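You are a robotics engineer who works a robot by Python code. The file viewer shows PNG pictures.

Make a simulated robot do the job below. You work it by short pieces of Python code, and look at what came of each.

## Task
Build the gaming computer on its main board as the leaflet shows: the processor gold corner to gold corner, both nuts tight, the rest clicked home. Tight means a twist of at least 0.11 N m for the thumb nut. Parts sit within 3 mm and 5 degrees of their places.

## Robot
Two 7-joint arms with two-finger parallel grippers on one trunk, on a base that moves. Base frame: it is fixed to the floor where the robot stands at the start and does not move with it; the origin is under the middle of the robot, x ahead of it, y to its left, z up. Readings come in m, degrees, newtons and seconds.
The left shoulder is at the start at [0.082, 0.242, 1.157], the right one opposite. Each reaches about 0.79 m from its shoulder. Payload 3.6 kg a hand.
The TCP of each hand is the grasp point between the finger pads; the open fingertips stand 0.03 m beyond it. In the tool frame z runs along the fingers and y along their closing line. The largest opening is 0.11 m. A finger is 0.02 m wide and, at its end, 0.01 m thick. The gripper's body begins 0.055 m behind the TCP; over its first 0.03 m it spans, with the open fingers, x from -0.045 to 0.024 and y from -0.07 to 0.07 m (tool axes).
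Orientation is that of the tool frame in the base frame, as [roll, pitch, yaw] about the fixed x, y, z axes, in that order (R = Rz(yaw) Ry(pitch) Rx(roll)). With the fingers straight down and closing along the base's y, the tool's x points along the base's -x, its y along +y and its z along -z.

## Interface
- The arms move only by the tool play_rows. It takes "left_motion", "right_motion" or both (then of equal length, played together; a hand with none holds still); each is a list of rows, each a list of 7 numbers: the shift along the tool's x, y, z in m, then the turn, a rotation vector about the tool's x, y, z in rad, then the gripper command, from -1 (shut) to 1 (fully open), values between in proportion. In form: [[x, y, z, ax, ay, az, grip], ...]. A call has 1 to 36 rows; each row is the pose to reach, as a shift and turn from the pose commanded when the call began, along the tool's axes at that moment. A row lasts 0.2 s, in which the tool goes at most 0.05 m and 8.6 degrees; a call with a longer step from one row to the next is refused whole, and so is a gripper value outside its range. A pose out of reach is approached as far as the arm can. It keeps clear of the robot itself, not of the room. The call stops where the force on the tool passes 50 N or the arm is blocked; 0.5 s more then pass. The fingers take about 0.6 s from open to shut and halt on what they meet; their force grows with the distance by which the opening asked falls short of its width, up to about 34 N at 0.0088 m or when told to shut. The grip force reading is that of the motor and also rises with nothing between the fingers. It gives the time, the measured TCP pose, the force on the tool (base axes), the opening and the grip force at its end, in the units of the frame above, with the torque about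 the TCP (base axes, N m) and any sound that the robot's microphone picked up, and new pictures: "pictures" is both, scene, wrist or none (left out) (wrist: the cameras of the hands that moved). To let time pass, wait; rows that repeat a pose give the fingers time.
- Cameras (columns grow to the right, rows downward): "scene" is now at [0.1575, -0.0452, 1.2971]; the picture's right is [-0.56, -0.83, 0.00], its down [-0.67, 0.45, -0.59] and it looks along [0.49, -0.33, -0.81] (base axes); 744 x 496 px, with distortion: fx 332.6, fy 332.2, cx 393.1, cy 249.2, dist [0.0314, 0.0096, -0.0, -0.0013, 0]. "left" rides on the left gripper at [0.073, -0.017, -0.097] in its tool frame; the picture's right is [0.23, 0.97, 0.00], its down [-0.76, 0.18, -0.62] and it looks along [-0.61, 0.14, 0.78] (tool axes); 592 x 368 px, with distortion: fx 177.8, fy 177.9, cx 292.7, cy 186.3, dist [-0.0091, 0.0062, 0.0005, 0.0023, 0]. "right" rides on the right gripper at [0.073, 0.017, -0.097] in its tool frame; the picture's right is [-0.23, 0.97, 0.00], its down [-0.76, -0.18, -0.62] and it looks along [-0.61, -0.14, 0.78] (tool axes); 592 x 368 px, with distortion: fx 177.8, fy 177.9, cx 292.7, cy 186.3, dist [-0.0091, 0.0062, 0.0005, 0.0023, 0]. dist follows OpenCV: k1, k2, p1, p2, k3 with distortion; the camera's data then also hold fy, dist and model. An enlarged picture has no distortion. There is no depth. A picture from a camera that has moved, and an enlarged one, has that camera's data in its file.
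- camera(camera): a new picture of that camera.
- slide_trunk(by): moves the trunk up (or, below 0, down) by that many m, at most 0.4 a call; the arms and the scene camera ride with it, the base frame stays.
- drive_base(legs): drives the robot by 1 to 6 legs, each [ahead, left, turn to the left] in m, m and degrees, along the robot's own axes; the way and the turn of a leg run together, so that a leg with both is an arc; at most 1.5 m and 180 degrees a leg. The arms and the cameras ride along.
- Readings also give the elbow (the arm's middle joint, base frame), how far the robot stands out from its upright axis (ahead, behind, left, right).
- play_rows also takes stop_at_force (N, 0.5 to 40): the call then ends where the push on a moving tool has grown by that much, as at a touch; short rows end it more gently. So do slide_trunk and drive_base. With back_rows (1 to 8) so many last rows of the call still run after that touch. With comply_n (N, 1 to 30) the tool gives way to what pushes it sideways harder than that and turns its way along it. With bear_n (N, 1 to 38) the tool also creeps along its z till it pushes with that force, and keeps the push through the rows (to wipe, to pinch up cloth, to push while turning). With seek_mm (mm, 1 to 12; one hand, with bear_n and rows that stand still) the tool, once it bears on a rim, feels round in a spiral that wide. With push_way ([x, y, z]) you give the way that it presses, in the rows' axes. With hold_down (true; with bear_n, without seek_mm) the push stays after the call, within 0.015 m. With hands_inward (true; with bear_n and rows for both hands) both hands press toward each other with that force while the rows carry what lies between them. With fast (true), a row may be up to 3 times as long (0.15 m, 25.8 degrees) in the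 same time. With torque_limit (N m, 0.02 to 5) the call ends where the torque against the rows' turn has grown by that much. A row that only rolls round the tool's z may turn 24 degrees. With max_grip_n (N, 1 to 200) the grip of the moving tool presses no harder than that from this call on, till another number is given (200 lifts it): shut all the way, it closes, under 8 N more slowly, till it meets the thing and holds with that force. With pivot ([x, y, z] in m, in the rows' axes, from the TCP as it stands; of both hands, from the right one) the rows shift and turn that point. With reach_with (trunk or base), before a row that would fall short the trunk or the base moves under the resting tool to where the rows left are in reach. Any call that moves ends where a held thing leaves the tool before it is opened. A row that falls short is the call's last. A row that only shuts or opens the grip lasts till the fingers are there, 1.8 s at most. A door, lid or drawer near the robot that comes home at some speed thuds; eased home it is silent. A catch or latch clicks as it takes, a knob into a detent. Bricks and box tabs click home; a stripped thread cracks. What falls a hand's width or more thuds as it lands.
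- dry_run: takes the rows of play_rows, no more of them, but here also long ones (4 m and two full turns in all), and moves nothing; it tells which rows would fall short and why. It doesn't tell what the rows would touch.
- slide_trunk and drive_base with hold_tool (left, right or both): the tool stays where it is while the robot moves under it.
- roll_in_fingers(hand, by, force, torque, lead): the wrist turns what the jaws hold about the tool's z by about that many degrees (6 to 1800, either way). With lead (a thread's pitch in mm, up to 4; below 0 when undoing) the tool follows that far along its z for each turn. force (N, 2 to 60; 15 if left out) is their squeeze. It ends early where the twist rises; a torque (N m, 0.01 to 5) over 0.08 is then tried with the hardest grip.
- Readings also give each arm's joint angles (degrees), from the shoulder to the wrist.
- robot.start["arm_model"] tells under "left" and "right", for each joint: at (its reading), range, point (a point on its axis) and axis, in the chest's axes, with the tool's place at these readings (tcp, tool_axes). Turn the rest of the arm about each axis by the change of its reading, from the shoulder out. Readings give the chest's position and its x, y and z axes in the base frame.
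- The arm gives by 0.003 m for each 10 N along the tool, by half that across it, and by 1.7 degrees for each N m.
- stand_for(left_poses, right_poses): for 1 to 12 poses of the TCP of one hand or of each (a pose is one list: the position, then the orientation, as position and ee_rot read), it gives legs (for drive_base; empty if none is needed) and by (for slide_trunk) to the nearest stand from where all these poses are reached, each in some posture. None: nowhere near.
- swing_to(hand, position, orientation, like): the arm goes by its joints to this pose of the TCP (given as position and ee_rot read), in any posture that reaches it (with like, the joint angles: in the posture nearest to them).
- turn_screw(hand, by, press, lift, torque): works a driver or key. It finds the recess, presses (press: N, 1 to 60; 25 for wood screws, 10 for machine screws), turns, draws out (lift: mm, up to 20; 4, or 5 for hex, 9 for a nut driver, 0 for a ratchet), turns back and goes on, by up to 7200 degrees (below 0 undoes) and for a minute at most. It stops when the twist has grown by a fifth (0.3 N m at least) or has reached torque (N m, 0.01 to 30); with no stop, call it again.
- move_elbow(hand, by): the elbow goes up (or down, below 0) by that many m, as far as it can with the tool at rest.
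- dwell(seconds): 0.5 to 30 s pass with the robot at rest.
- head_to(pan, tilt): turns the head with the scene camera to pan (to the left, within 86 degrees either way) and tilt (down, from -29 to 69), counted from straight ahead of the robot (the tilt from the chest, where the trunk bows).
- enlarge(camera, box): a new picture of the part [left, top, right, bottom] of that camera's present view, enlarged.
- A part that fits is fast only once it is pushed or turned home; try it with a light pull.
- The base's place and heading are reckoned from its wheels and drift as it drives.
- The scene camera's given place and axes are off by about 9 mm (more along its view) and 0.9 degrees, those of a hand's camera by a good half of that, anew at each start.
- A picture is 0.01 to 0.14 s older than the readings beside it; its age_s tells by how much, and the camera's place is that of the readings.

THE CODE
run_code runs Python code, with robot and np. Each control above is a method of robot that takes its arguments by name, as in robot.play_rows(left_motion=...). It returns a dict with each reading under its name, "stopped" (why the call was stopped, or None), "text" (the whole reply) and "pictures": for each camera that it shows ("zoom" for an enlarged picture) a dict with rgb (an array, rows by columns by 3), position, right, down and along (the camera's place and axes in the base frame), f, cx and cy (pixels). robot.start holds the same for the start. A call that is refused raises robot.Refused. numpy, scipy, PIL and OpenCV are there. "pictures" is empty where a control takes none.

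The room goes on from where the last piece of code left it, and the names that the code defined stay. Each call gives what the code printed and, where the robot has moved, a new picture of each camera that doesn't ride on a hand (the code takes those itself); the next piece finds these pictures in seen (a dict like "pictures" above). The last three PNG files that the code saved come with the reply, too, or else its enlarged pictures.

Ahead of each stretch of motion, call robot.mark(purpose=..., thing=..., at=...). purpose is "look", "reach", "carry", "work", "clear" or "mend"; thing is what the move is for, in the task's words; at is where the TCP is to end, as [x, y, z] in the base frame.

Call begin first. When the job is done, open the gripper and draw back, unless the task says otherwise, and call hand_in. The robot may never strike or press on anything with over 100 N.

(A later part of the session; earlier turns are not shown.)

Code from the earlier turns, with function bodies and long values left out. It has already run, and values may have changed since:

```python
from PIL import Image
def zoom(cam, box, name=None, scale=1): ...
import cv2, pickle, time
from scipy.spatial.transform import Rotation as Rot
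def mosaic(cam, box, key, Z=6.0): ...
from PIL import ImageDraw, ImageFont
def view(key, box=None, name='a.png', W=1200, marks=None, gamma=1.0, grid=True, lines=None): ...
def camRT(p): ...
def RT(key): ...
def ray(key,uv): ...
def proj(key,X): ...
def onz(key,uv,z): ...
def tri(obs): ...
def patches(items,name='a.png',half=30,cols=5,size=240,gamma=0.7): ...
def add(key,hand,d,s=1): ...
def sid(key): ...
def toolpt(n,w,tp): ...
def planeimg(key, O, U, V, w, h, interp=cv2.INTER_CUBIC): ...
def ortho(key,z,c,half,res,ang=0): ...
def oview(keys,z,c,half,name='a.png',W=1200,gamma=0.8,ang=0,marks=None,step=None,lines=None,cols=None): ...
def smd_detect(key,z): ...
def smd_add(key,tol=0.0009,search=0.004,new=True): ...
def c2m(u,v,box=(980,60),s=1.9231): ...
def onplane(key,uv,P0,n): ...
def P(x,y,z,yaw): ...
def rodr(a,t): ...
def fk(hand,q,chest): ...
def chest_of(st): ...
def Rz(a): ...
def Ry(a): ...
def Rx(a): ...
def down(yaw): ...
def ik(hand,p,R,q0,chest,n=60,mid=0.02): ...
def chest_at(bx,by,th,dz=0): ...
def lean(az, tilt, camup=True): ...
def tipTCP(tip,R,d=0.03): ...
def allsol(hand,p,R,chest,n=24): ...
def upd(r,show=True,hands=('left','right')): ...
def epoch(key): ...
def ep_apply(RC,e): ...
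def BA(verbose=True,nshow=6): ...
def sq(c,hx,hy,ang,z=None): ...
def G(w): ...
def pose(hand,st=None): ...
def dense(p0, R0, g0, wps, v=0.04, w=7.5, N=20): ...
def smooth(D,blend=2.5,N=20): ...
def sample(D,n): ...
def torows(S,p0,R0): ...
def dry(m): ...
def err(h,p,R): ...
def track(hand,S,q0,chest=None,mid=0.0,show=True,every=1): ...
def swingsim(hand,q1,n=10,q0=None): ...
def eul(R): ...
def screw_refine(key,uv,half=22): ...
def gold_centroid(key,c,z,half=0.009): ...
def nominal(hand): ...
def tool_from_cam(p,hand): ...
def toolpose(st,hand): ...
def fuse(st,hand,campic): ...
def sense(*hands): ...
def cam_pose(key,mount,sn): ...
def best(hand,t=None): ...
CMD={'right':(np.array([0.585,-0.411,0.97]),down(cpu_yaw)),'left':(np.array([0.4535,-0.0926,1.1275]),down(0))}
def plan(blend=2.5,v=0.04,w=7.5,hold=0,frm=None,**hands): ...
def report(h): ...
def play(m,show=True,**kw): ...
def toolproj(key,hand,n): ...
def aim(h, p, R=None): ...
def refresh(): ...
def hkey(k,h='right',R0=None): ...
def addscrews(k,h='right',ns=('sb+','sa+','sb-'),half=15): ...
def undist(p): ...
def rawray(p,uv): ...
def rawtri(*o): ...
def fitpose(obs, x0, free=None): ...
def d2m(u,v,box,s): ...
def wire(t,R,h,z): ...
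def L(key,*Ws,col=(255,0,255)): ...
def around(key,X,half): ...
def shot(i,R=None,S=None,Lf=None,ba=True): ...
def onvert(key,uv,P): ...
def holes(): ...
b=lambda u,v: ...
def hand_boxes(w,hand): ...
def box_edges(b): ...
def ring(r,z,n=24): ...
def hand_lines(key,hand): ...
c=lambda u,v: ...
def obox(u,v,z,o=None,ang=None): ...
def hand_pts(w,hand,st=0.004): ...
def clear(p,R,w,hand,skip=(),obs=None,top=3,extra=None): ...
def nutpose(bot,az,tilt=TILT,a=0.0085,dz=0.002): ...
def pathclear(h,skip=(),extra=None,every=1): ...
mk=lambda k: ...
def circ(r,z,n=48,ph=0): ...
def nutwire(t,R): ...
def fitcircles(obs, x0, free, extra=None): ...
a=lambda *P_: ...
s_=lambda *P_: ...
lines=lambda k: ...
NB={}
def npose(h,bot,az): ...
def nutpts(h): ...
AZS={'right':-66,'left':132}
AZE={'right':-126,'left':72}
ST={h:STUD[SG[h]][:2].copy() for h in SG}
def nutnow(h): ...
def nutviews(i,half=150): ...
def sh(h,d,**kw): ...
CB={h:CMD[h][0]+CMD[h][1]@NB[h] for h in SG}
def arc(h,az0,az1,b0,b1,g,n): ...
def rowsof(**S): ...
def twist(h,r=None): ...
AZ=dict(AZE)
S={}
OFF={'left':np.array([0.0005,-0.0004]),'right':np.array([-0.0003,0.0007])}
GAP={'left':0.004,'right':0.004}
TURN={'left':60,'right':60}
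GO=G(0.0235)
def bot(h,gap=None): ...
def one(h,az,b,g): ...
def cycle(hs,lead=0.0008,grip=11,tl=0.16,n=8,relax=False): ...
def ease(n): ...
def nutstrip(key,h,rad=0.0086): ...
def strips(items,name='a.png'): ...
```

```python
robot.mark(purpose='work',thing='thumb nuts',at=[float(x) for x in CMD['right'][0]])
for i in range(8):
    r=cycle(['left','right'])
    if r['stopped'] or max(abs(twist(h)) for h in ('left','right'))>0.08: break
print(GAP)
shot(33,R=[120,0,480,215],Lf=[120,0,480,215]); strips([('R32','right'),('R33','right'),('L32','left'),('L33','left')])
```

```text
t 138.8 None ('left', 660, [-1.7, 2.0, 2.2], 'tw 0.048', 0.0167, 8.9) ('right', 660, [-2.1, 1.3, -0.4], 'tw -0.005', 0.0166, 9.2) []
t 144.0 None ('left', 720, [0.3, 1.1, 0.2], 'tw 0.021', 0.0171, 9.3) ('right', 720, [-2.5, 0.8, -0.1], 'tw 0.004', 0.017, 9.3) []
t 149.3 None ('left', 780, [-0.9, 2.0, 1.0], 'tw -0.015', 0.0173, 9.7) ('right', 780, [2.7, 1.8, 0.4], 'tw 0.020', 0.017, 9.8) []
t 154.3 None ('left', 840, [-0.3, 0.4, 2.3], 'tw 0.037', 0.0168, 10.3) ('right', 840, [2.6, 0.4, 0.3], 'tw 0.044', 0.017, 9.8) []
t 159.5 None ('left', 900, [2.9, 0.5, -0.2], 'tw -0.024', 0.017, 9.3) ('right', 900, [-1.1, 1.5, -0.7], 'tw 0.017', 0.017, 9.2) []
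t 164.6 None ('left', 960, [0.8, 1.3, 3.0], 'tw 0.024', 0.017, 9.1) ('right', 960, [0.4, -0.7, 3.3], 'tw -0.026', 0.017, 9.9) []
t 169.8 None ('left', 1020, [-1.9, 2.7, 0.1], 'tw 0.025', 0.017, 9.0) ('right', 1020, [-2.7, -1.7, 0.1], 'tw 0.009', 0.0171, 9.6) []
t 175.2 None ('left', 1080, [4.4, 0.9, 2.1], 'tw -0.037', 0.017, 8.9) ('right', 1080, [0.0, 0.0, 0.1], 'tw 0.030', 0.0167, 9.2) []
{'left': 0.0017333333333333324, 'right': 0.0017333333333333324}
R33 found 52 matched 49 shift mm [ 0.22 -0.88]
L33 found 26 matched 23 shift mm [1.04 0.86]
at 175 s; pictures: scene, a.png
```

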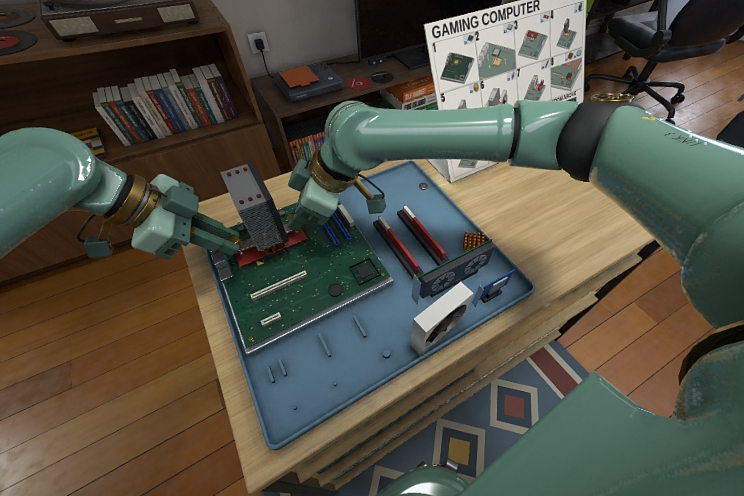

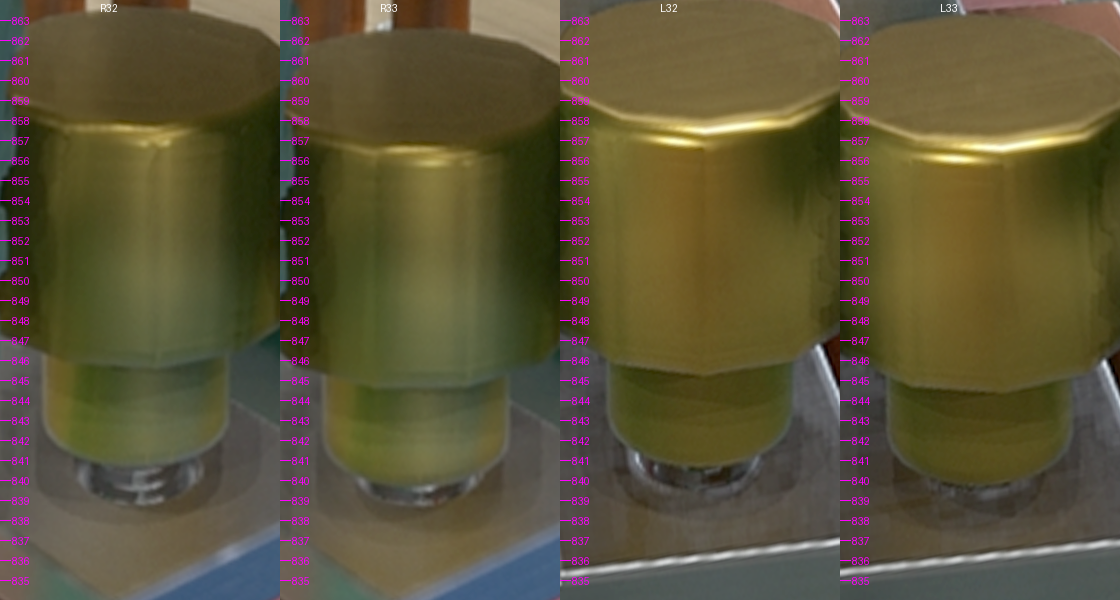

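```python
for i in range(8):
    r=cycle(['left','right'])
    if r['stopped'] or max(abs(twist(h)) for h in ('left','right'))>0.085: break
print(GAP)
shot(34,R=[120,0,480,215],Lf=[120,0,480,215]); strips([('R33','right'),('R34','right'),('L33','left'),('L34','left')])
```

```text
t 180.5 None ('left', 1140, [2.2, 2.3, 1.2], 'tw 0.027', 0.0169, 8.8) ('right', 1140, [-2.5, -0.5, 0.3], 'tw 0.048', 0.0167, 9.0) []
t 185.6 None ('left', 1200, [0.1, 2.0, 1.0], 'tw 0.029', 0.0169, 8.3) ('right', 1200, [-0.5, -1.7, 0.1], 'tw 0.001', 0.0169, 9.5) []
t 190.9 None ('left', 1260, [1.3, 1.1, 3.1], 'tw -0.005', 0.0169, 8.4) ('right', 1260, [1.4, 2.0, 0.2], 'tw 0.029', 0.0169, 9.2) []
t 196.0 None ('left', 1320, [1.2, 0.9, 0.2], 'tw -0.005', 0.0169, 9.5) ('right', 1320, [-0.8, 1.7, -0.4], 'tw -0.001', 0.0169, 9.4) []
t 201.4 None ('left', 1380, [1.1, -0.6, -0.1], 'tw 0.009', 0.0169, 9.5) ('right', 1380, [-1.9, -0.3, 0.5], 'tw 0.035', 0.0167, 8.5) []
t 206.6 None ('left', 1440, [1.5, 0.8, 2.5], 'tw 0.020', 0.0169, 9.2) ('right', 1440, [-2.3, 3.0, 1.0], 'tw 0.013', 0.0171, 8.5) []
t 211.9 None ('left', 1500, [-1.2, -1.4, 1.2], 'tw 0.002', 0.017, 9.4) ('right', 1500, [-1.8, -0.9, -1.1], 'tw 0.063', 0.0171, 9.5) []
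t 217.5 None ('left', 1560, [0.5, -0.2, 2.1], 'tw -0.029', 0.017, 8.8) ('right', 1560, [-1.9, 0.9, -0.2], 'tw -0.018', 0.0171, 9.5) []
{'left': 0.0006666666666666652, 'right': 0.0006666666666666652}
R34 found 53 matched 50 shift mm [ 0.62 -0.  ]
L34 found 24 matched 22 shift mm [0.57 0.76]
at 217 s; pictures: scene, a.png
```

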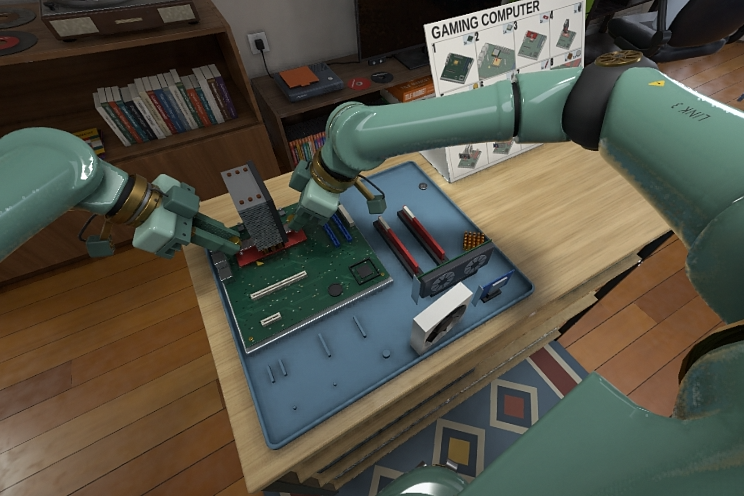

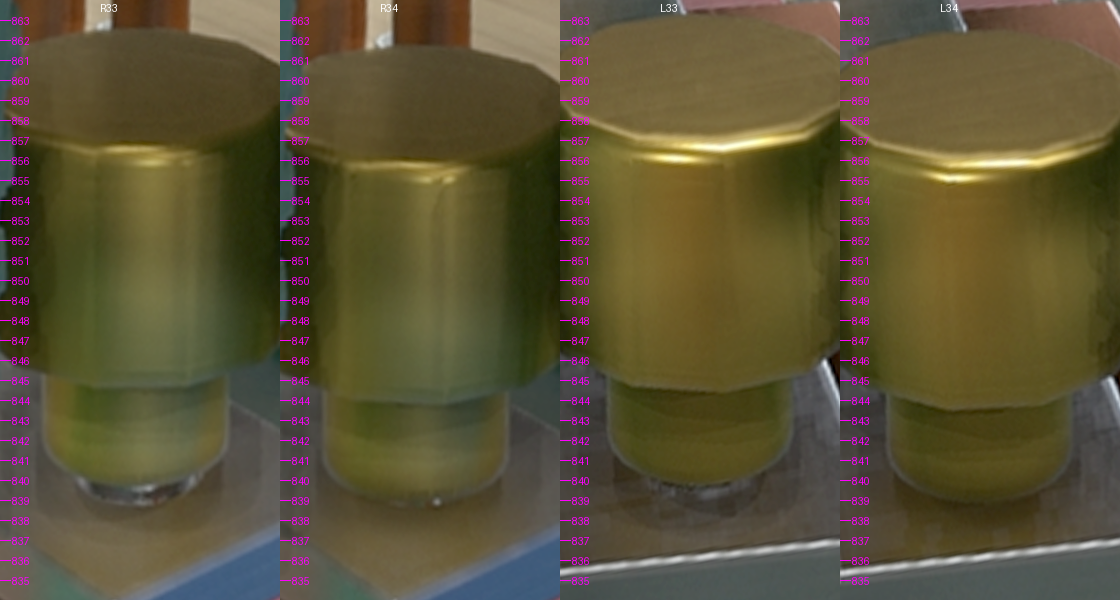

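```python
for i in range(5):
    r=cycle(['left','right'])
    if r['stopped'] or max(abs(twist(h)) for h in ('left','right'))>0.08: break
print(GAP); print(r['text'])
shot(35,R=[120,0,480,215],Lf=[120,0,480,215]); strips([('R34','right'),('R35','right'),('L34','left'),('L35','left')])
```

```text
t 222.8 None ('left', 1620, [0.8, 2.2, 0.3], 'tw 0.029', 0.0172, 9.5) ('right', 1620, [-1.8, 1.4, 0.1], 'tw 0.008', 0.0171, 9.7) []
t 227.8 None ('left', 1680, [-3.0, 1.1, 2.9], 'tw 0.025', 0.0167, 8.8) ('right', 1680, [-0.7, -1.3, 0.1], 'tw 0.034', 0.017, 9.4) []
t 233.2 None ('left', 1740, [-1.9, 1.5, 5.3], 'tw 0.020', 0.0168, 8.7) ('right', 1740, [4.1, 1.5, -0.2], 'tw 0.084', 0.017, 10.2) []
{'left': 0.00026666666666666516, 'right': 0.00026666666666666516}
time_s: 233.2
left_position: [0.7136, -0.0398, 0.8694]
left_ee_rot: [-179.5, 35.5, 72.1]
left_contact_force: [-1.9, 1.5, 5.3]
left_wrist_torque: [-0.07, 0.07, -0.02]
left_gripper_width: 0.0168
left_grip_force: 8.7
left_joint angles: [85.6, 2.4, -88.0, 33.0, 142.7, -87.6, -60.2]
left_elbow: [0.4917, 0.1836, 1.081]
right_position: [0.6905, -0.1738, 0.869]
right_ee_rot: [-179.3, 35.3, -125.9]
right_contact_force: [4.1, 1.5, -0.2]
right_wrist_torque: [0.0, -0.01, 0.04]
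right_gripper_width: 0.017
right_grip_force: 10.2
right_joint angles: [89.5, 41.2, -100.2, 93.0, 91.6, -44.3, 11.9]
right_elbow: [0.4344, -0.4649, 1.1045]
left joints allow a turn about the tool's z of: [120.0, -240.0]
right joints allow a turn about the tool's z of: [160.0, -180.0]
trunk travel left (down, up): [-0.273, 0.491]
robot x, y, heading: [0.1068, -0.0364, 0.1]
stands out: [0.703, 0.306, 0.301, 0.496]
chest position: [0.1706, -0.04, 1.1638]
chest axes: [[0.985, -0.0002, -0.1725], [0.0002, 1.0, 0.0], [0.1725, 0.0, 0.985]]
head pan, tilt: [-33.9, 54.1]
R35 found 53 matched 50 shift mm [0.6  0.23]
L35 found 21 matched 17 shift mm [2.61 2.42]
at 233 s; pictures: scene, a.png
```

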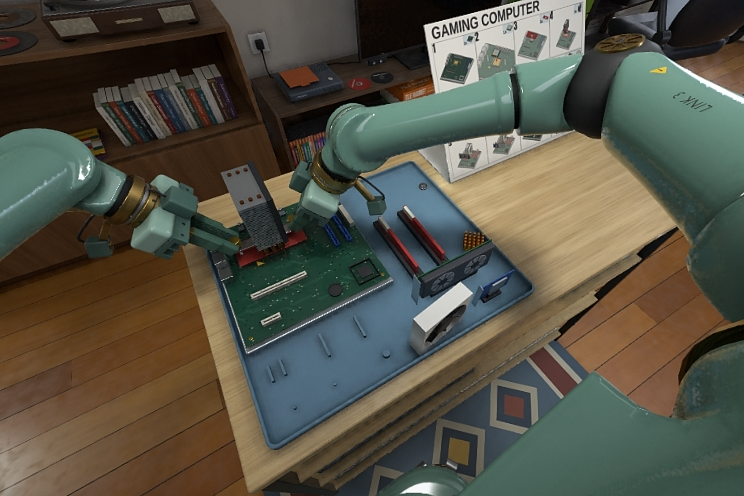

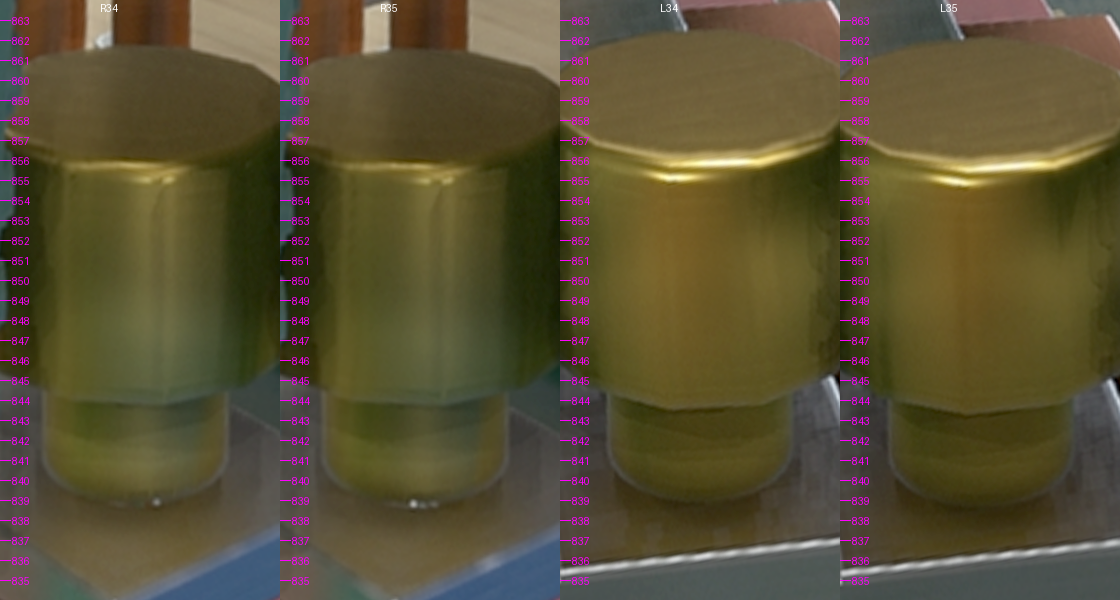

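```python
r=robot.dwell(seconds=1.5); upd(r,False,['left','right']); print(r['text']); print([twist(h,r) for h in ('left','right')])
for h in ('left','right'): report(h)
```

```text
time_s: 234.7
left_position: [0.7135, -0.0399, 0.8695]
left_ee_rot: [-179.8, 35.3, 71.9]
left_contact_force: [-1.0, 3.2, 4.2]
left_mean force: [-0.52, 3.24, 4.78]
left_wrist_torque: [-0.01, 0.05, 0.01]
left_gripper_width: 0.017
left_grip_force: 8.8
left_joint angles: [85.7, 2.9, -88.1, 34.0, 142.3, -87.1, -59.9]
left_elbow: [0.4923, 0.1878, 1.0823]
right_position: [0.6905, -0.1738, 0.869]
right_ee_rot: [-179.4, 35.3, -125.9]
right_contact_force: [3.4, 1.5, 0.9]
right_mean force: [3.32, 1.41, 0.0]
right_wrist_torque: [0.03, -0.06, -0.02]
right_gripper_width: 0.017
right_grip_force: 9.5
right_joint angles: [89.5, 41.2, -100.2, 93.0, 91.7, -44.3, 11.8]
right_elbow: [0.4365, -0.4643, 1.1062]
trunk travel left (down, up): [-0.273, 0.491]
robot x, y, heading: [0.1068, -0.0365, 0.1]
stands out: [0.702, 0.306, 0.302, 0.496]
chest position: [0.1709, -0.0398, 1.1638]
chest axes: [[0.985, -0.0007, -0.1728], [0.0006, 1.0, -0.0004], [0.1728, 0.0003, 0.985]]
head pan, tilt: [-33.9, 54.1]
Traceback (most recent call last):
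  File "code86", line 1, in <module>
    r=robot.dwell(seconds=1.5); upd(r,False,['left','right']); print(r['text']); print([twist(h,r) for h in ('left','right')])
                                                                                        ~~~~~^^^^^
  File "code77", line 18, in twist
    r=r or LAST; pe,Re=best(h); F=np.array(r[h+'_contact_force']); T=np.array(r[h+'_wrist_torque'])
                       ~~~~^^^
  File "code33", line 24, in best
    k=(LAST['time_s'] if t is None else t,hand); R,p=TRUE[k]; sn=SN.get(k,np.zeros(6))
                                                     ~~~~^^^
KeyError: (234.7, 'left')
at 235 s; pictures: scene
```

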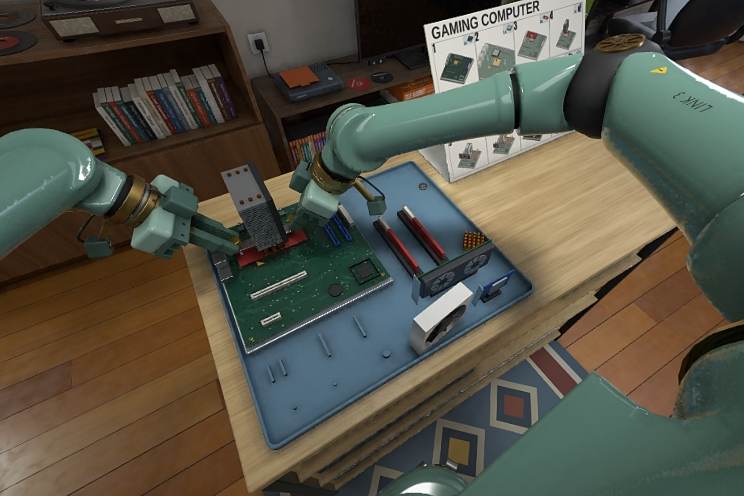

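```python
sense('left','right')
for i in range(3):
    q=robot.camera(camera='right'); print({k:v for k,v in q.items() if k not in('pictures','text')})
print(q['text'])
```

```text
{'stopped': None, 'taken': ''}
{'stopped': None, 'taken': ''}
{'stopped': None, 'taken': ''}
taken
at 235 s; pictures: none, as the robot has not moved
```

```python
for i in range(3):
    r=cycle(['left','right'])
    print('   ',r['left_wrist_torque'],r['right_wrist_torque'],r['left_ee_rot'],r['right_ee_rot'])
    if r['stopped'] or max(abs(twist(h)) for h in ('left','right'))>0.09: break
print(GAP); print(r['text'])
shot(36,R=[120,0,480,215],Lf=[120,0,480,215]); strips([('R35','right'),('R36','right'),('L35','left'),('L36','left')])
```

```text
t 240.9 None ('left', 1800, [2.1, 3.7, 1.1], 'tw 0.076', 0.017, 9.2) ('right', 1800, [-1.2, 1.8, 0.2], 'tw 0.013', 0.017, 9.1) []
    [0.04, -0.04, 0.09] [-0.02, 0.03, 0.05] [-179.7, 35.0, 72.0] [-179.8, 34.9, -126.0]
t 246.6 None ('left', 1860, [4.6, 2.2, 1.2], 'tw 0.007', 0.017, 8.8) ('right', 1860, [-0.3, -1.0, 0.4], 'tw 0.077', 0.017, 9.6) []
    [0.04, -0.03, 0.07] [-0.05, 0.0, 0.07] [-179.7, 35.2, 72.0] [-179.7, 35.2, -125.7]
t 252.2 None ('left', 1920, [1.5, 2.8, 1.8], 'tw 0.061', 0.017, 9.7) ('right', 1920, [-4.3, -1.0, 0.9], 'tw 0.057', 0.0176, 9.0) []
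    [0.05, -0.02, 0.07] [-0.04, 0.06, 0.11] [-179.8, 35.0, 72.3] [-179.8, 35.0, -126.3]
{'left': -0.00013333333333333486, 'right': -0.00013333333333333486}
time_s: 252.2
left_position: [0.7122, -0.0386, 0.8674]
left_ee_rot: [-179.8, 35.0, 72.3]
left_contact_force: [1.5, 2.8, 1.8]
left_wrist_torque: [0.05, -0.02, 0.07]
left_gripper_width: 0.017
left_grip_force: 9.7
left_joint angles: [85.5, 3.3, -87.8, 34.7, 141.4, -86.6, -59.4]
left_elbow: [0.4934, 0.1936, 1.079]
right_position: [0.6907, -0.172, 0.8672]
right_ee_rot: [-179.8, 35.0, -126.3]
right_contact_force: [-4.3, -1.0, 0.9]
right_wrist_torque: [-0.04, 0.06, 0.11]
right_gripper_width: 0.0176
right_grip_force: 9.0
right_joint angles: [90.0, 40.8, -101.0, 92.4, 92.8, -44.2, 11.4]
right_elbow: [0.4399, -0.4632, 1.1069]
left joints allow a turn about the tool's z of: [120.0, -240.0]
right joints allow a turn about the tool's z of: [160.0, -180.0]
trunk travel left (down, up): [-0.274, 0.489]
robot x, y, heading: [0.1068, -0.0365, 0.1]
stands out: [0.701, 0.306, 0.302, 0.495]
chest position: [0.1717, -0.0389, 1.1644]
chest axes: [[0.985, -0.0004, -0.1726], [0.0004, 1.0, 0.0001], [0.1726, -0.0002, 0.985]]
head pan, tilt: [-33.9, 54.1]
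R36 found 53 matched 50 shift mm [0.69 0.34]
L36 found 20 matched 18 shift mm [ 0.55 -0.48]
at 252 s; pictures: scene, a.png
```

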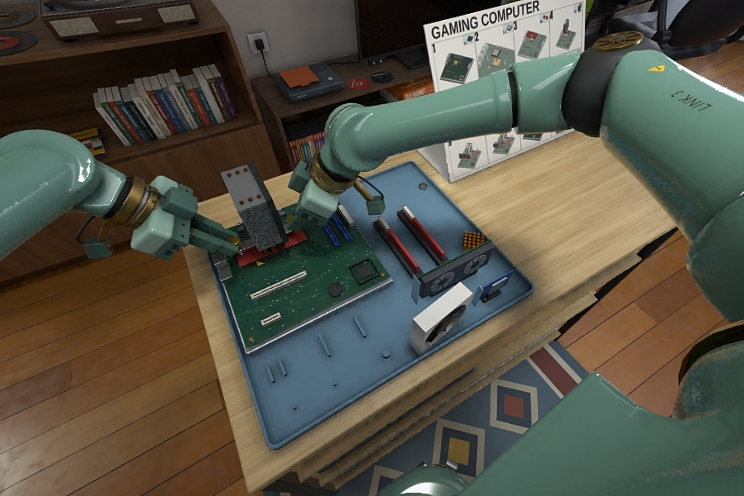

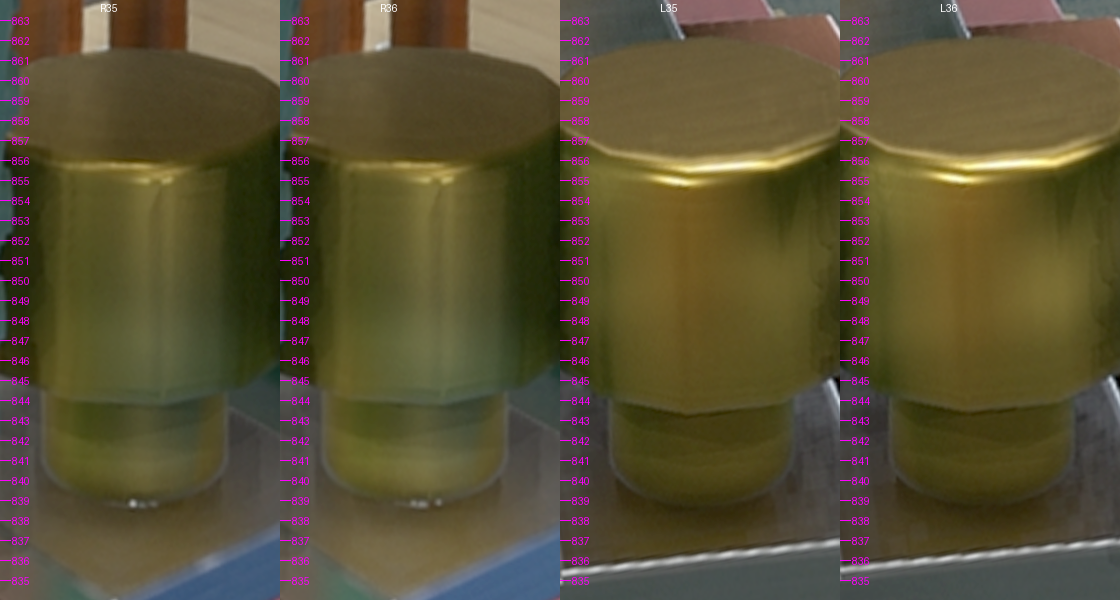

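```python
ims=[]
for h,kk in(('right','R'),('left','L')):
    row=[]
    for i in (32,33,34,35,36):
        k=kk+str(i)
        zt={32:0.8575,33:0.8565,34:0.8556,35:0.8554,36:0.8554}[i]-0.0008
        oview([k],zt,ST[h],0.011,'t.png',W=300)
        im=np.array(Image.open('t.png').convert('L')).astype(float)
        c=im[100:200,100:200]; im=(im-c.mean())/(c.std()*5)*255+128
        row.append(np.clip(im,0,255).astype(np.uint8))
    ims.append(np.hstack(row))
Image.fromarray(np.vstack(ims)).save('a.png')
```

```text
t.png mm/px 0.0733 cell 300 300 centre [ 0.7024 -0.1572]
t.png mm/px 0.0733 cell 300 300 centre [ 0.7024 -0.1572]
t.png mm/px 0.0733 cell 300 300 centre [ 0.7024 -0.1572]
t.png mm/px 0.0733 cell 300 300 centre [ 0.7024 -0.1572]
t.png mm/px 0.0733 cell 300 300 centre [ 0.7024 -0.1572]
t.png mm/px 0.0733 cell 300 300 centre [ 0.7084 -0.0574]
t.png mm/px 0.0733 cell 300 300 centre [ 0.7084 -0.0574]
t.png mm/px 0.0733 cell 300 300 centre [ 0.7084 -0.0574]
t.png mm/px 0.0733 cell 300 300 centre [ 0.7084 -0.0574]
t.png mm/px 0.0733 cell 300 300 centre [ 0.7084 -0.0574]
at 252 s; pictures: t.png, a.png
```

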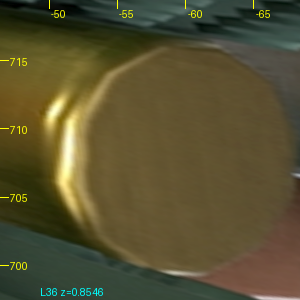

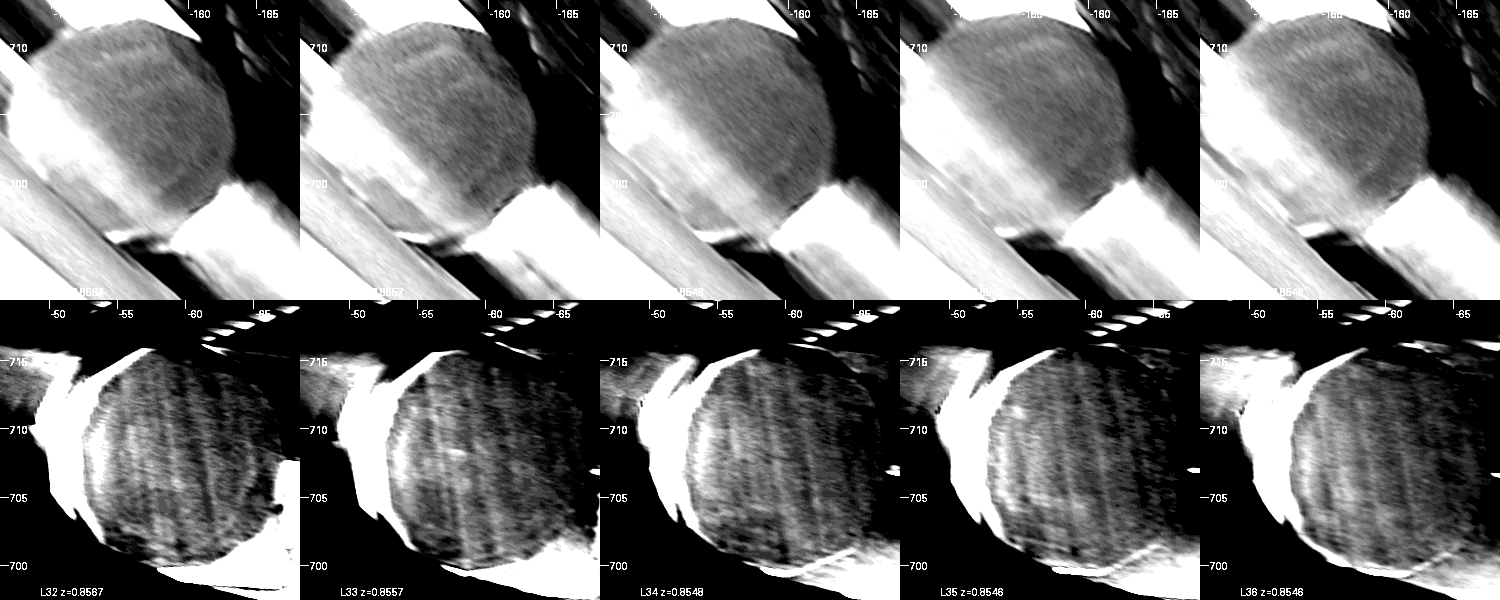

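```python
print(OFF,NB)
GAP['right']=0.0007; GAP['left']=0.0004
S={}
for h in ('left','right'):
    b0=bot(h)
    S[h]=[one(h,AZ[h],CB[h],GO)]+arc(h,AZ[h],AZS[h],CB[h],b0,GO,8)+[one(h,AZS[h],b0,-1)]*3
    CB[h]=b0; AZ[h]=AZS[h]
r=play(rowsof(**S),max_grip_n=25)
print([twist(h) for h in ('left','right')])
shot(37,R=[120,0,480,215],Lf=[120,0,480,215]); strips([('R36','right'),('R37','right'),('L36','left'),('L37','left')])
```

```text
{'left': array([ 0.0008, -0.0002]), 'right': array([-0.0005,  0.0007])} {'left': array([0.0046, 0.    , 0.0362]), 'right': array([0.0036, 0.    , 0.0372])}
t 256.8 stopped: None
  left [0.6963, -0.0443, 0.8665] [179.9, 34.8, 131.9] F [-3.9, 0.3, 0.2] T [0.08, -0.03, -0.04] w 0.0169 20.5 q [100.4, 16.2, -116.9, 84.5, 81.8, -37.0, 43.7]
  right [0.711, -0.1749, 0.8687] [-179.4, 34.8, -65.9] F [4.8, 1.0, -0.4] T [-0.01, -0.02, 0.0] w 0.0166 19.3 q [83.9, 20.4, -83.4, 44.1, 143.8, -97.5, -66.2]
  >> left joints allow a turn about the tool's z of: [230.0, -130.0]
  >> right joints allow a turn about the tool's z of: [240.0, -110.0]
  left est [ 0.6965 -0.044   0.8676] cmd [ 0.6979 -0.045   0.869 ] est-cmd mm [-1.34  0.92 -1.42] deg [ 0.15  0.06 -0.06]
  right est [ 0.7104 -0.1751  0.8686] cmd [ 0.7094 -0.1733  0.8695] est-cmd mm [ 0.98 -1.76 -0.86] deg [ 0.04 -0.54 -0.27]
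[0.005617584447569539, 0.08801832327889797]
R37 found 51 matched 51 shift mm [-0.95  0.87]
L37 found 21 matched 21 shift mm [ 0.35 -0.26]
at 257 s; pictures: scene, a.png
```

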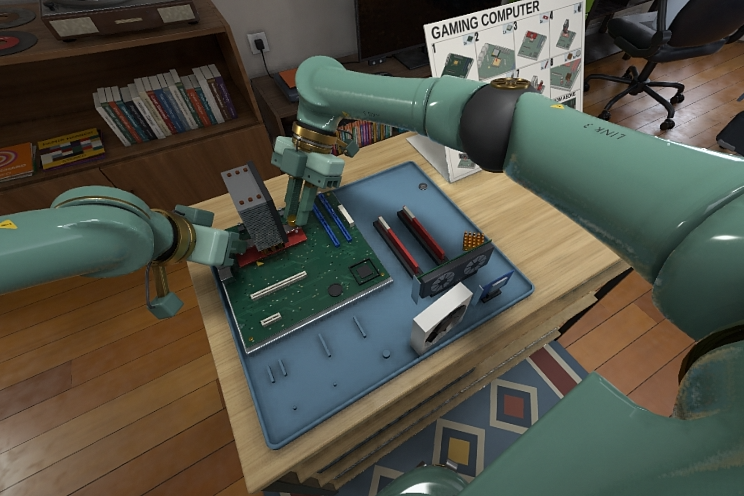

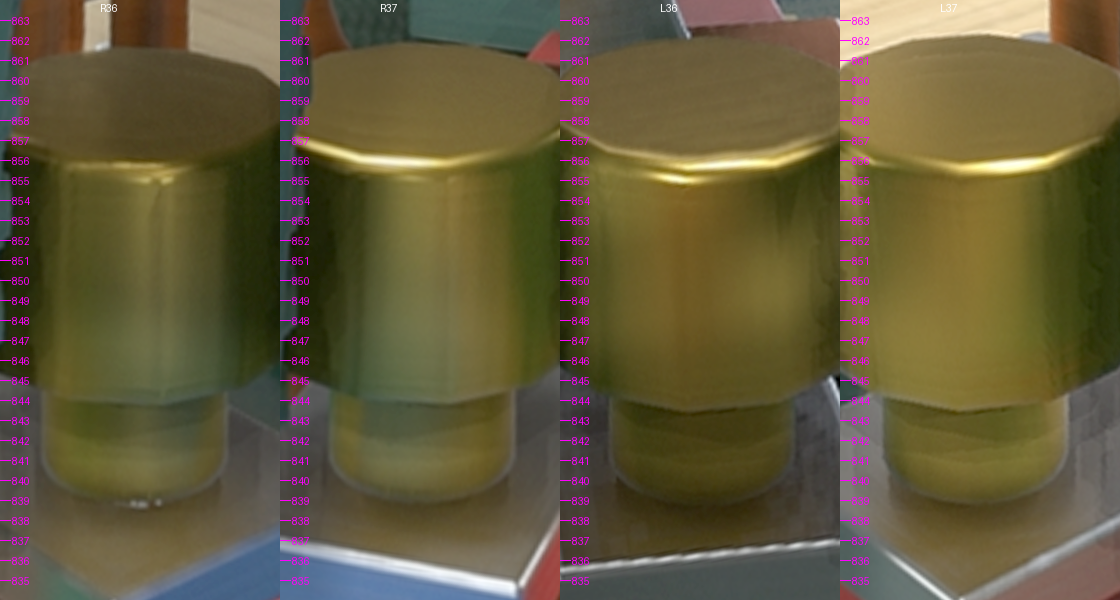

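```python
def tturn(hs,ang,n,tl=0.17,grip=25):
    S={}; az0=dict(AZ)
    for h in hs:
        S[h]=arc(h,AZ[h],AZ[h]-ang,CB[h],CB[h],-1,n); AZ[h]-=ang; TURN[h]+=ang
    r=play(rowsof(**S),show=False,torque_limit=tl,max_grip_n=grip)
    print('t',r['time_s'],r['stopped'],[l for l in r['text'].split('\n') if not l.startswith(('time_s','left','right','trunk travel','robot x','stands out','chest ','head pan'))])
    for h in hs: print('  ',h,'AZ',AZ[h],r[h+'_ee_rot'],'F',r[h+'_contact_force'],'T',r[h+'_wrist_torque'],'tw %.3f'%twist(h),r[h+'_gripper_width'],r[h+'_grip_force'])
    return r
r=tturn(['left','right'],15,6)
shot(38,R=[120,0,480,215],Lf=[120,0,480,215]); strips([('R37','right'),('R38','right'),('L37','left'),('L38','left')])
```

```text
t 258.7 None []
   left AZ 117 [-179.9, 35.1, 117.2] F [-2.8, 0.9, -0.1] T [0.06, 0.05, 0.01] tw 0.046 0.0168 19.8
   right AZ -81 [-179.9, 34.8, -80.8] F [1.3, -1.3, -0.7] T [-0.12, 0.0, 0.09] tw 0.110 0.0167 20.2
R38 found 55 matched 53 shift mm [ 0.67 -0.04]
L38 found 29 matched 29 shift mm [0.44 1.11]
at 259 s; pictures: scene, a.png
```

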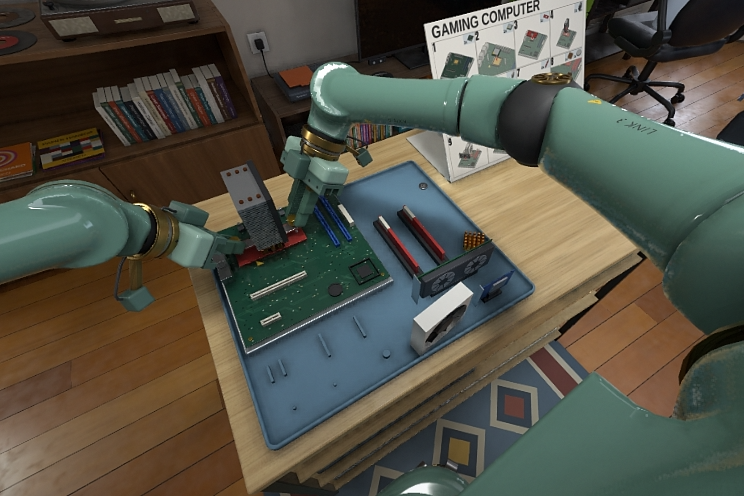

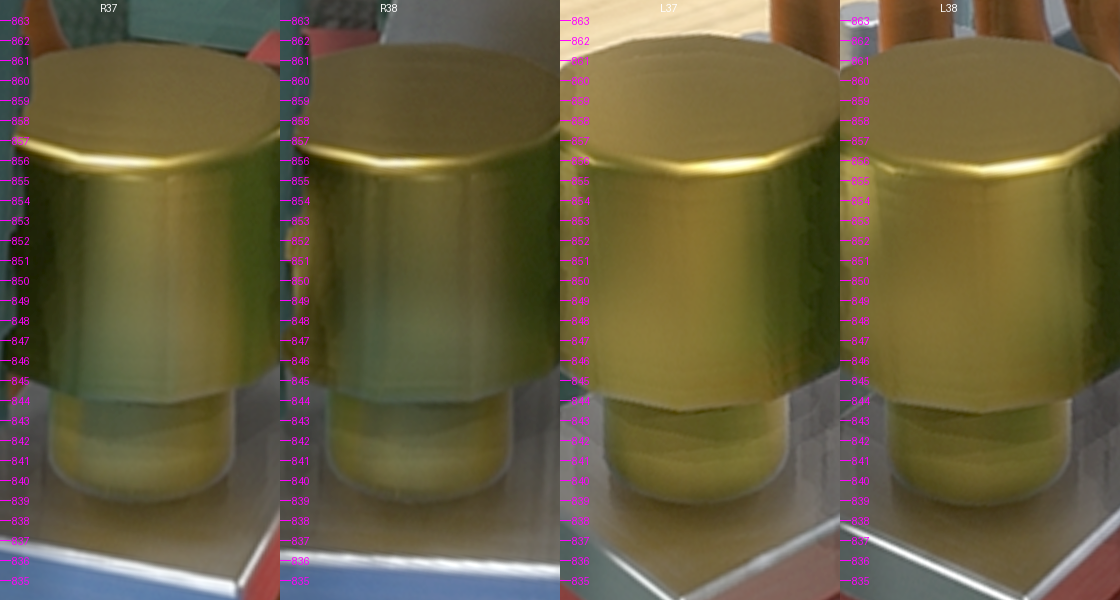

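```python
for i in range(3):
    r=tturn(['left','right'],15,4)
    if r['stopped']: break
shot(39,R=[120,0,480,215],Lf=[120,0,480,215]); strips([('R38','right'),('R39','right'),('L38','left'),('L39','left')])
```

```text
t 260.0 None []
   left AZ 102 [-179.9, 34.9, 102.5] F [-0.1, 1.8, -1.2] T [0.08, 0.04, 0.09] tw 0.085 0.0169 20.2
   right AZ -96 [-179.8, 34.9, -95.8] F [-1.2, -1.9, 1.6] T [-0.03, 0.01, 0.15] tw 0.132 0.0168 21.0
t 261.3 None []
   left AZ 87 [-179.8, 35.3, 87.3] F [-2.1, 0.5, 1.7] T [-0.01, 0.06, 0.02] tw 0.056 0.0169 20.5
   right AZ -111 [-179.6, 35.1, -111.1] F [2.3, 2.0, 0.3] T [0.01, -0.04, 0.06] tw 0.086 0.0169 20.8
t 262.3 None []
   left AZ 72 [-179.7, 35.1, 72.5] F [-1.4, 1.4, 2.0] T [-0.02, 0.08, 0.08] tw 0.110 0.0169 20.4
   right AZ -126 [-179.5, 35.2, -126.0] F [3.3, 1.3, 0.0] T [-0.01, -0.05, 0.06] tw 0.095 0.0168 20.0
R39 found 53 matched 50 shift mm [-0.04  0.37]
L39 found 23 matched 21 shift mm [-0.48 -0.03]
at 262 s; pictures: scene, a.png
```

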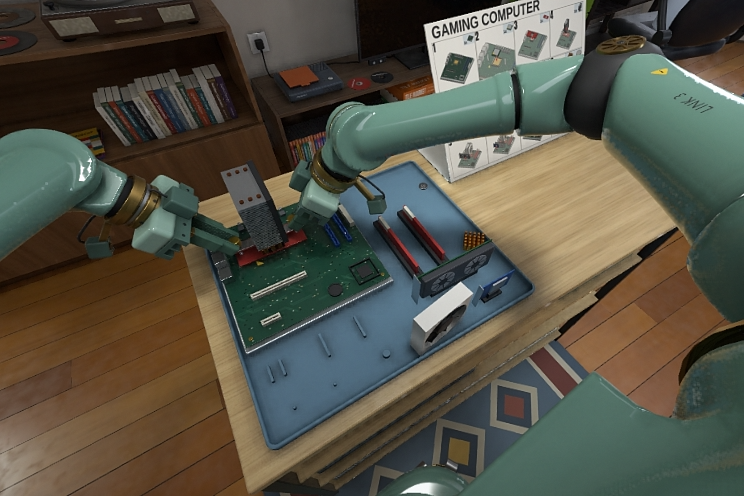

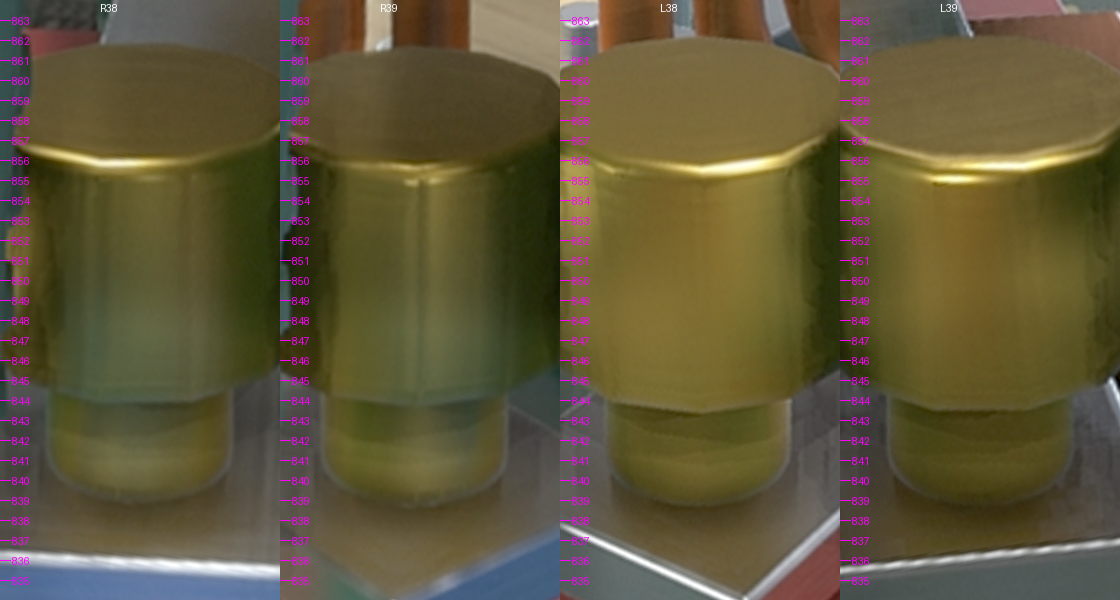

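```python
def regrip(hs,grip=200):
    S={}
    for h in hs:
        b0=bot(h)
        S[h]=[one(h,AZ[h],CB[h],GO)]+arc(h,AZ[h],AZS[h],CB[h],b0,GO,8)+[one(h,AZS[h],b0,-1)]*2
        CB[h]=b0; AZ[h]=AZS[h]
    r=play(rowsof(**S),show=False,max_grip_n=grip)
    for h in hs: print('  ',h,'AZ',AZ[h],r[h+'_ee_rot'],'F',r[h+'_contact_force'],'T',r[h+'_wrist_torque'],'tw %.3f'%twist(h),r[h+'_gripper_width'],r[h+'_grip_force'])
regrip(['left','right'])
shot(40,R=[120,0,480,215],Lf=[120,0,480,215])
r=tturn(['left','right'],20,7,tl=0.18,grip=200)
shot(41,R=[120,0,480,215],Lf=[120,0,480,215]); strips([('R40','right'),('R41','right'),('L40','left'),('L41','left')])
```

```text
left AZ 132 [-180.0, 35.0, 132.1] F [-2.1, -1.8, -1.1] T [-0.04, 0.04, -0.02] tw 0.027 0.0163 34.4
   right AZ -66 [-179.3, 35.2, -65.8] F [4.9, 1.2, -0.3] T [0.04, -0.05, -0.11] tw -0.018 0.0158 34.0
R40 found 53 matched 52 shift mm [0.57 0.16]
L40 found 20 matched 20 shift mm [ 1.45 -1.05]
t 267.5 None []
   left AZ 112 [-179.6, 35.0, 112.3] F [-4.2, -2.1, 0.3] T [0.02, -0.01, 0.15] tw 0.229 0.0163 33.7
   right AZ -86 [-179.7, 35.0, -85.7] F [1.9, -0.6, 1.3] T [0.04, -0.1, 0.08] tw 0.114 0.0161 34.0
R41 found 52 matched 50 shift mm [0.32 0.63]
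L41 found 29 matched 29 shift mm [0.65 1.83]
at 267 s; pictures: scene, a.png
```

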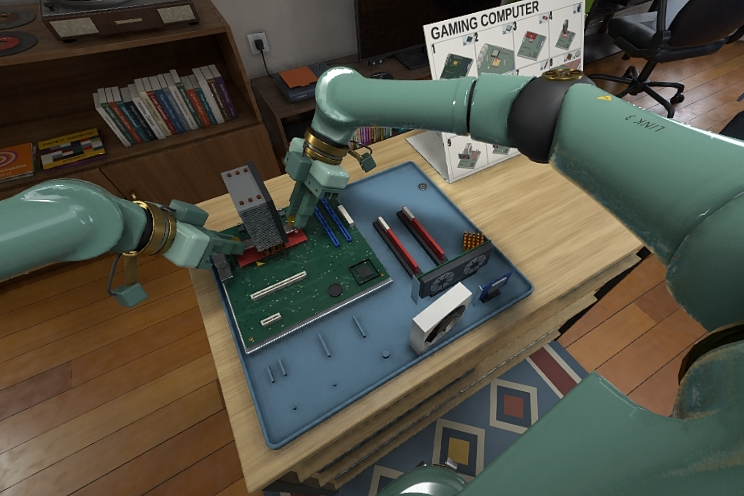

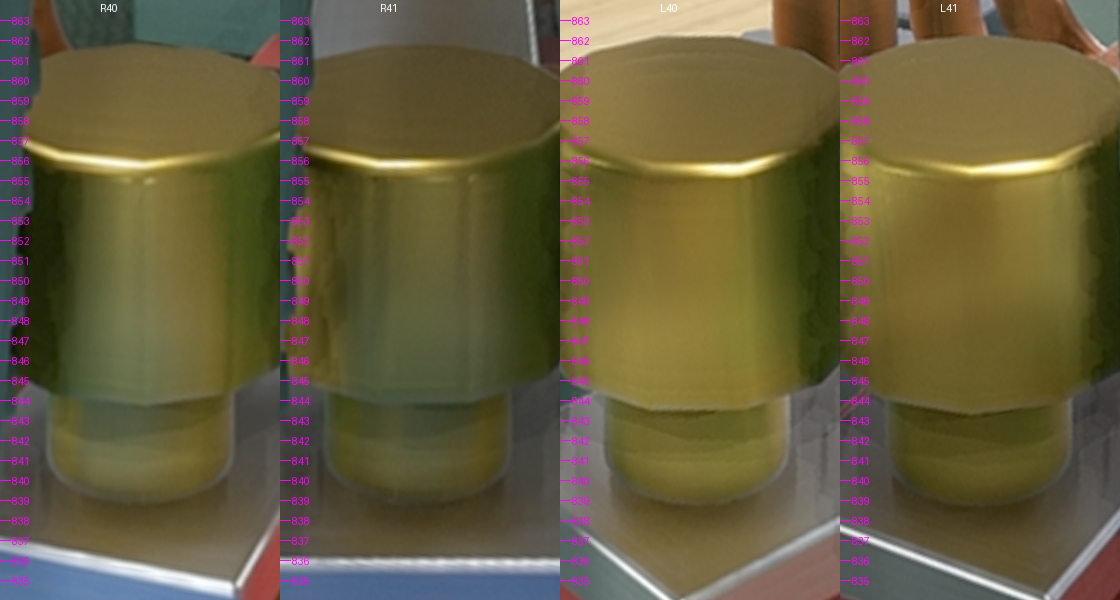

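```python
def twm(hs,n=4):
    out={h:[] for h in hs}
    for i in range(n):
        r=robot.dwell(seconds=0.5); upd(r,False,hs); sense('left','right')
        for h in hs:
            pe,Re=best(h); F=np.array(r[h+'_mean force']); T=np.array(r[h+'_wrist_torque'])
            out[h].append((T[2],np.cross(-Re@NB[h],F)[2]))
    for h in hs:
        o=np.array(out[h]); print(h,'Tz',o[:,0],'lever',np.round(o[:,1],3),'twist mean %.3f'%o.sum(1).mean())
twm(['left','right'])
```

```text
left Tz [0.11 0.09 0.12 0.1 ] lever [0.066 0.061 0.068 0.068] twist mean 0.171
right Tz [0.12 0.07 0.04 0.09] lever [0.03  0.03  0.034 0.033] twist mean 0.112
at 270 s; pictures: scene
```

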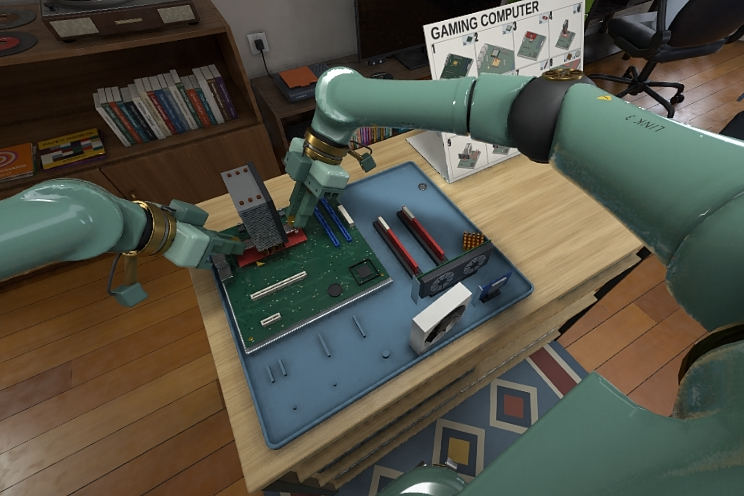

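```python
ims=[]
for h,kk in(('right','R'),('left','L')):
    row=[]
    for i in (37,38,39,40,41):
        k=kk+str(i)
        import io,contextlib
        with contextlib.redirect_stdout(io.StringIO()):
            oview([k],0.8535,ST[h],0.011,'t.png',W=320)
        im=np.array(Image.open('t.png').convert('RGB')).astype(float)
        row.append((255*np.clip(im/200,0,1)**0.7).astype(np.uint8))
    ims.append(np.hstack(row))
Image.fromarray(np.vstack(ims)).save('a.png')
ims=[]
for h,kk in(('right','R'),('left','L')):
    row=[]
    for i in (37,38,39,40,41):
        o=nutstrip(kk+str(i),h).astype(float)[330:450]
        o=(255*np.clip(o/110,0,1)**0.9).astype(np.uint8)
        row.append(cv2.resize(o,(320,400),interpolation=cv2.INTER_CUBIC))
    ims.append(np.hstack(row))
Image.fromarray(np.vstack(ims)).save('b.png')
```

```text
at 270 s; pictures: t.png, a.png, b.png
```

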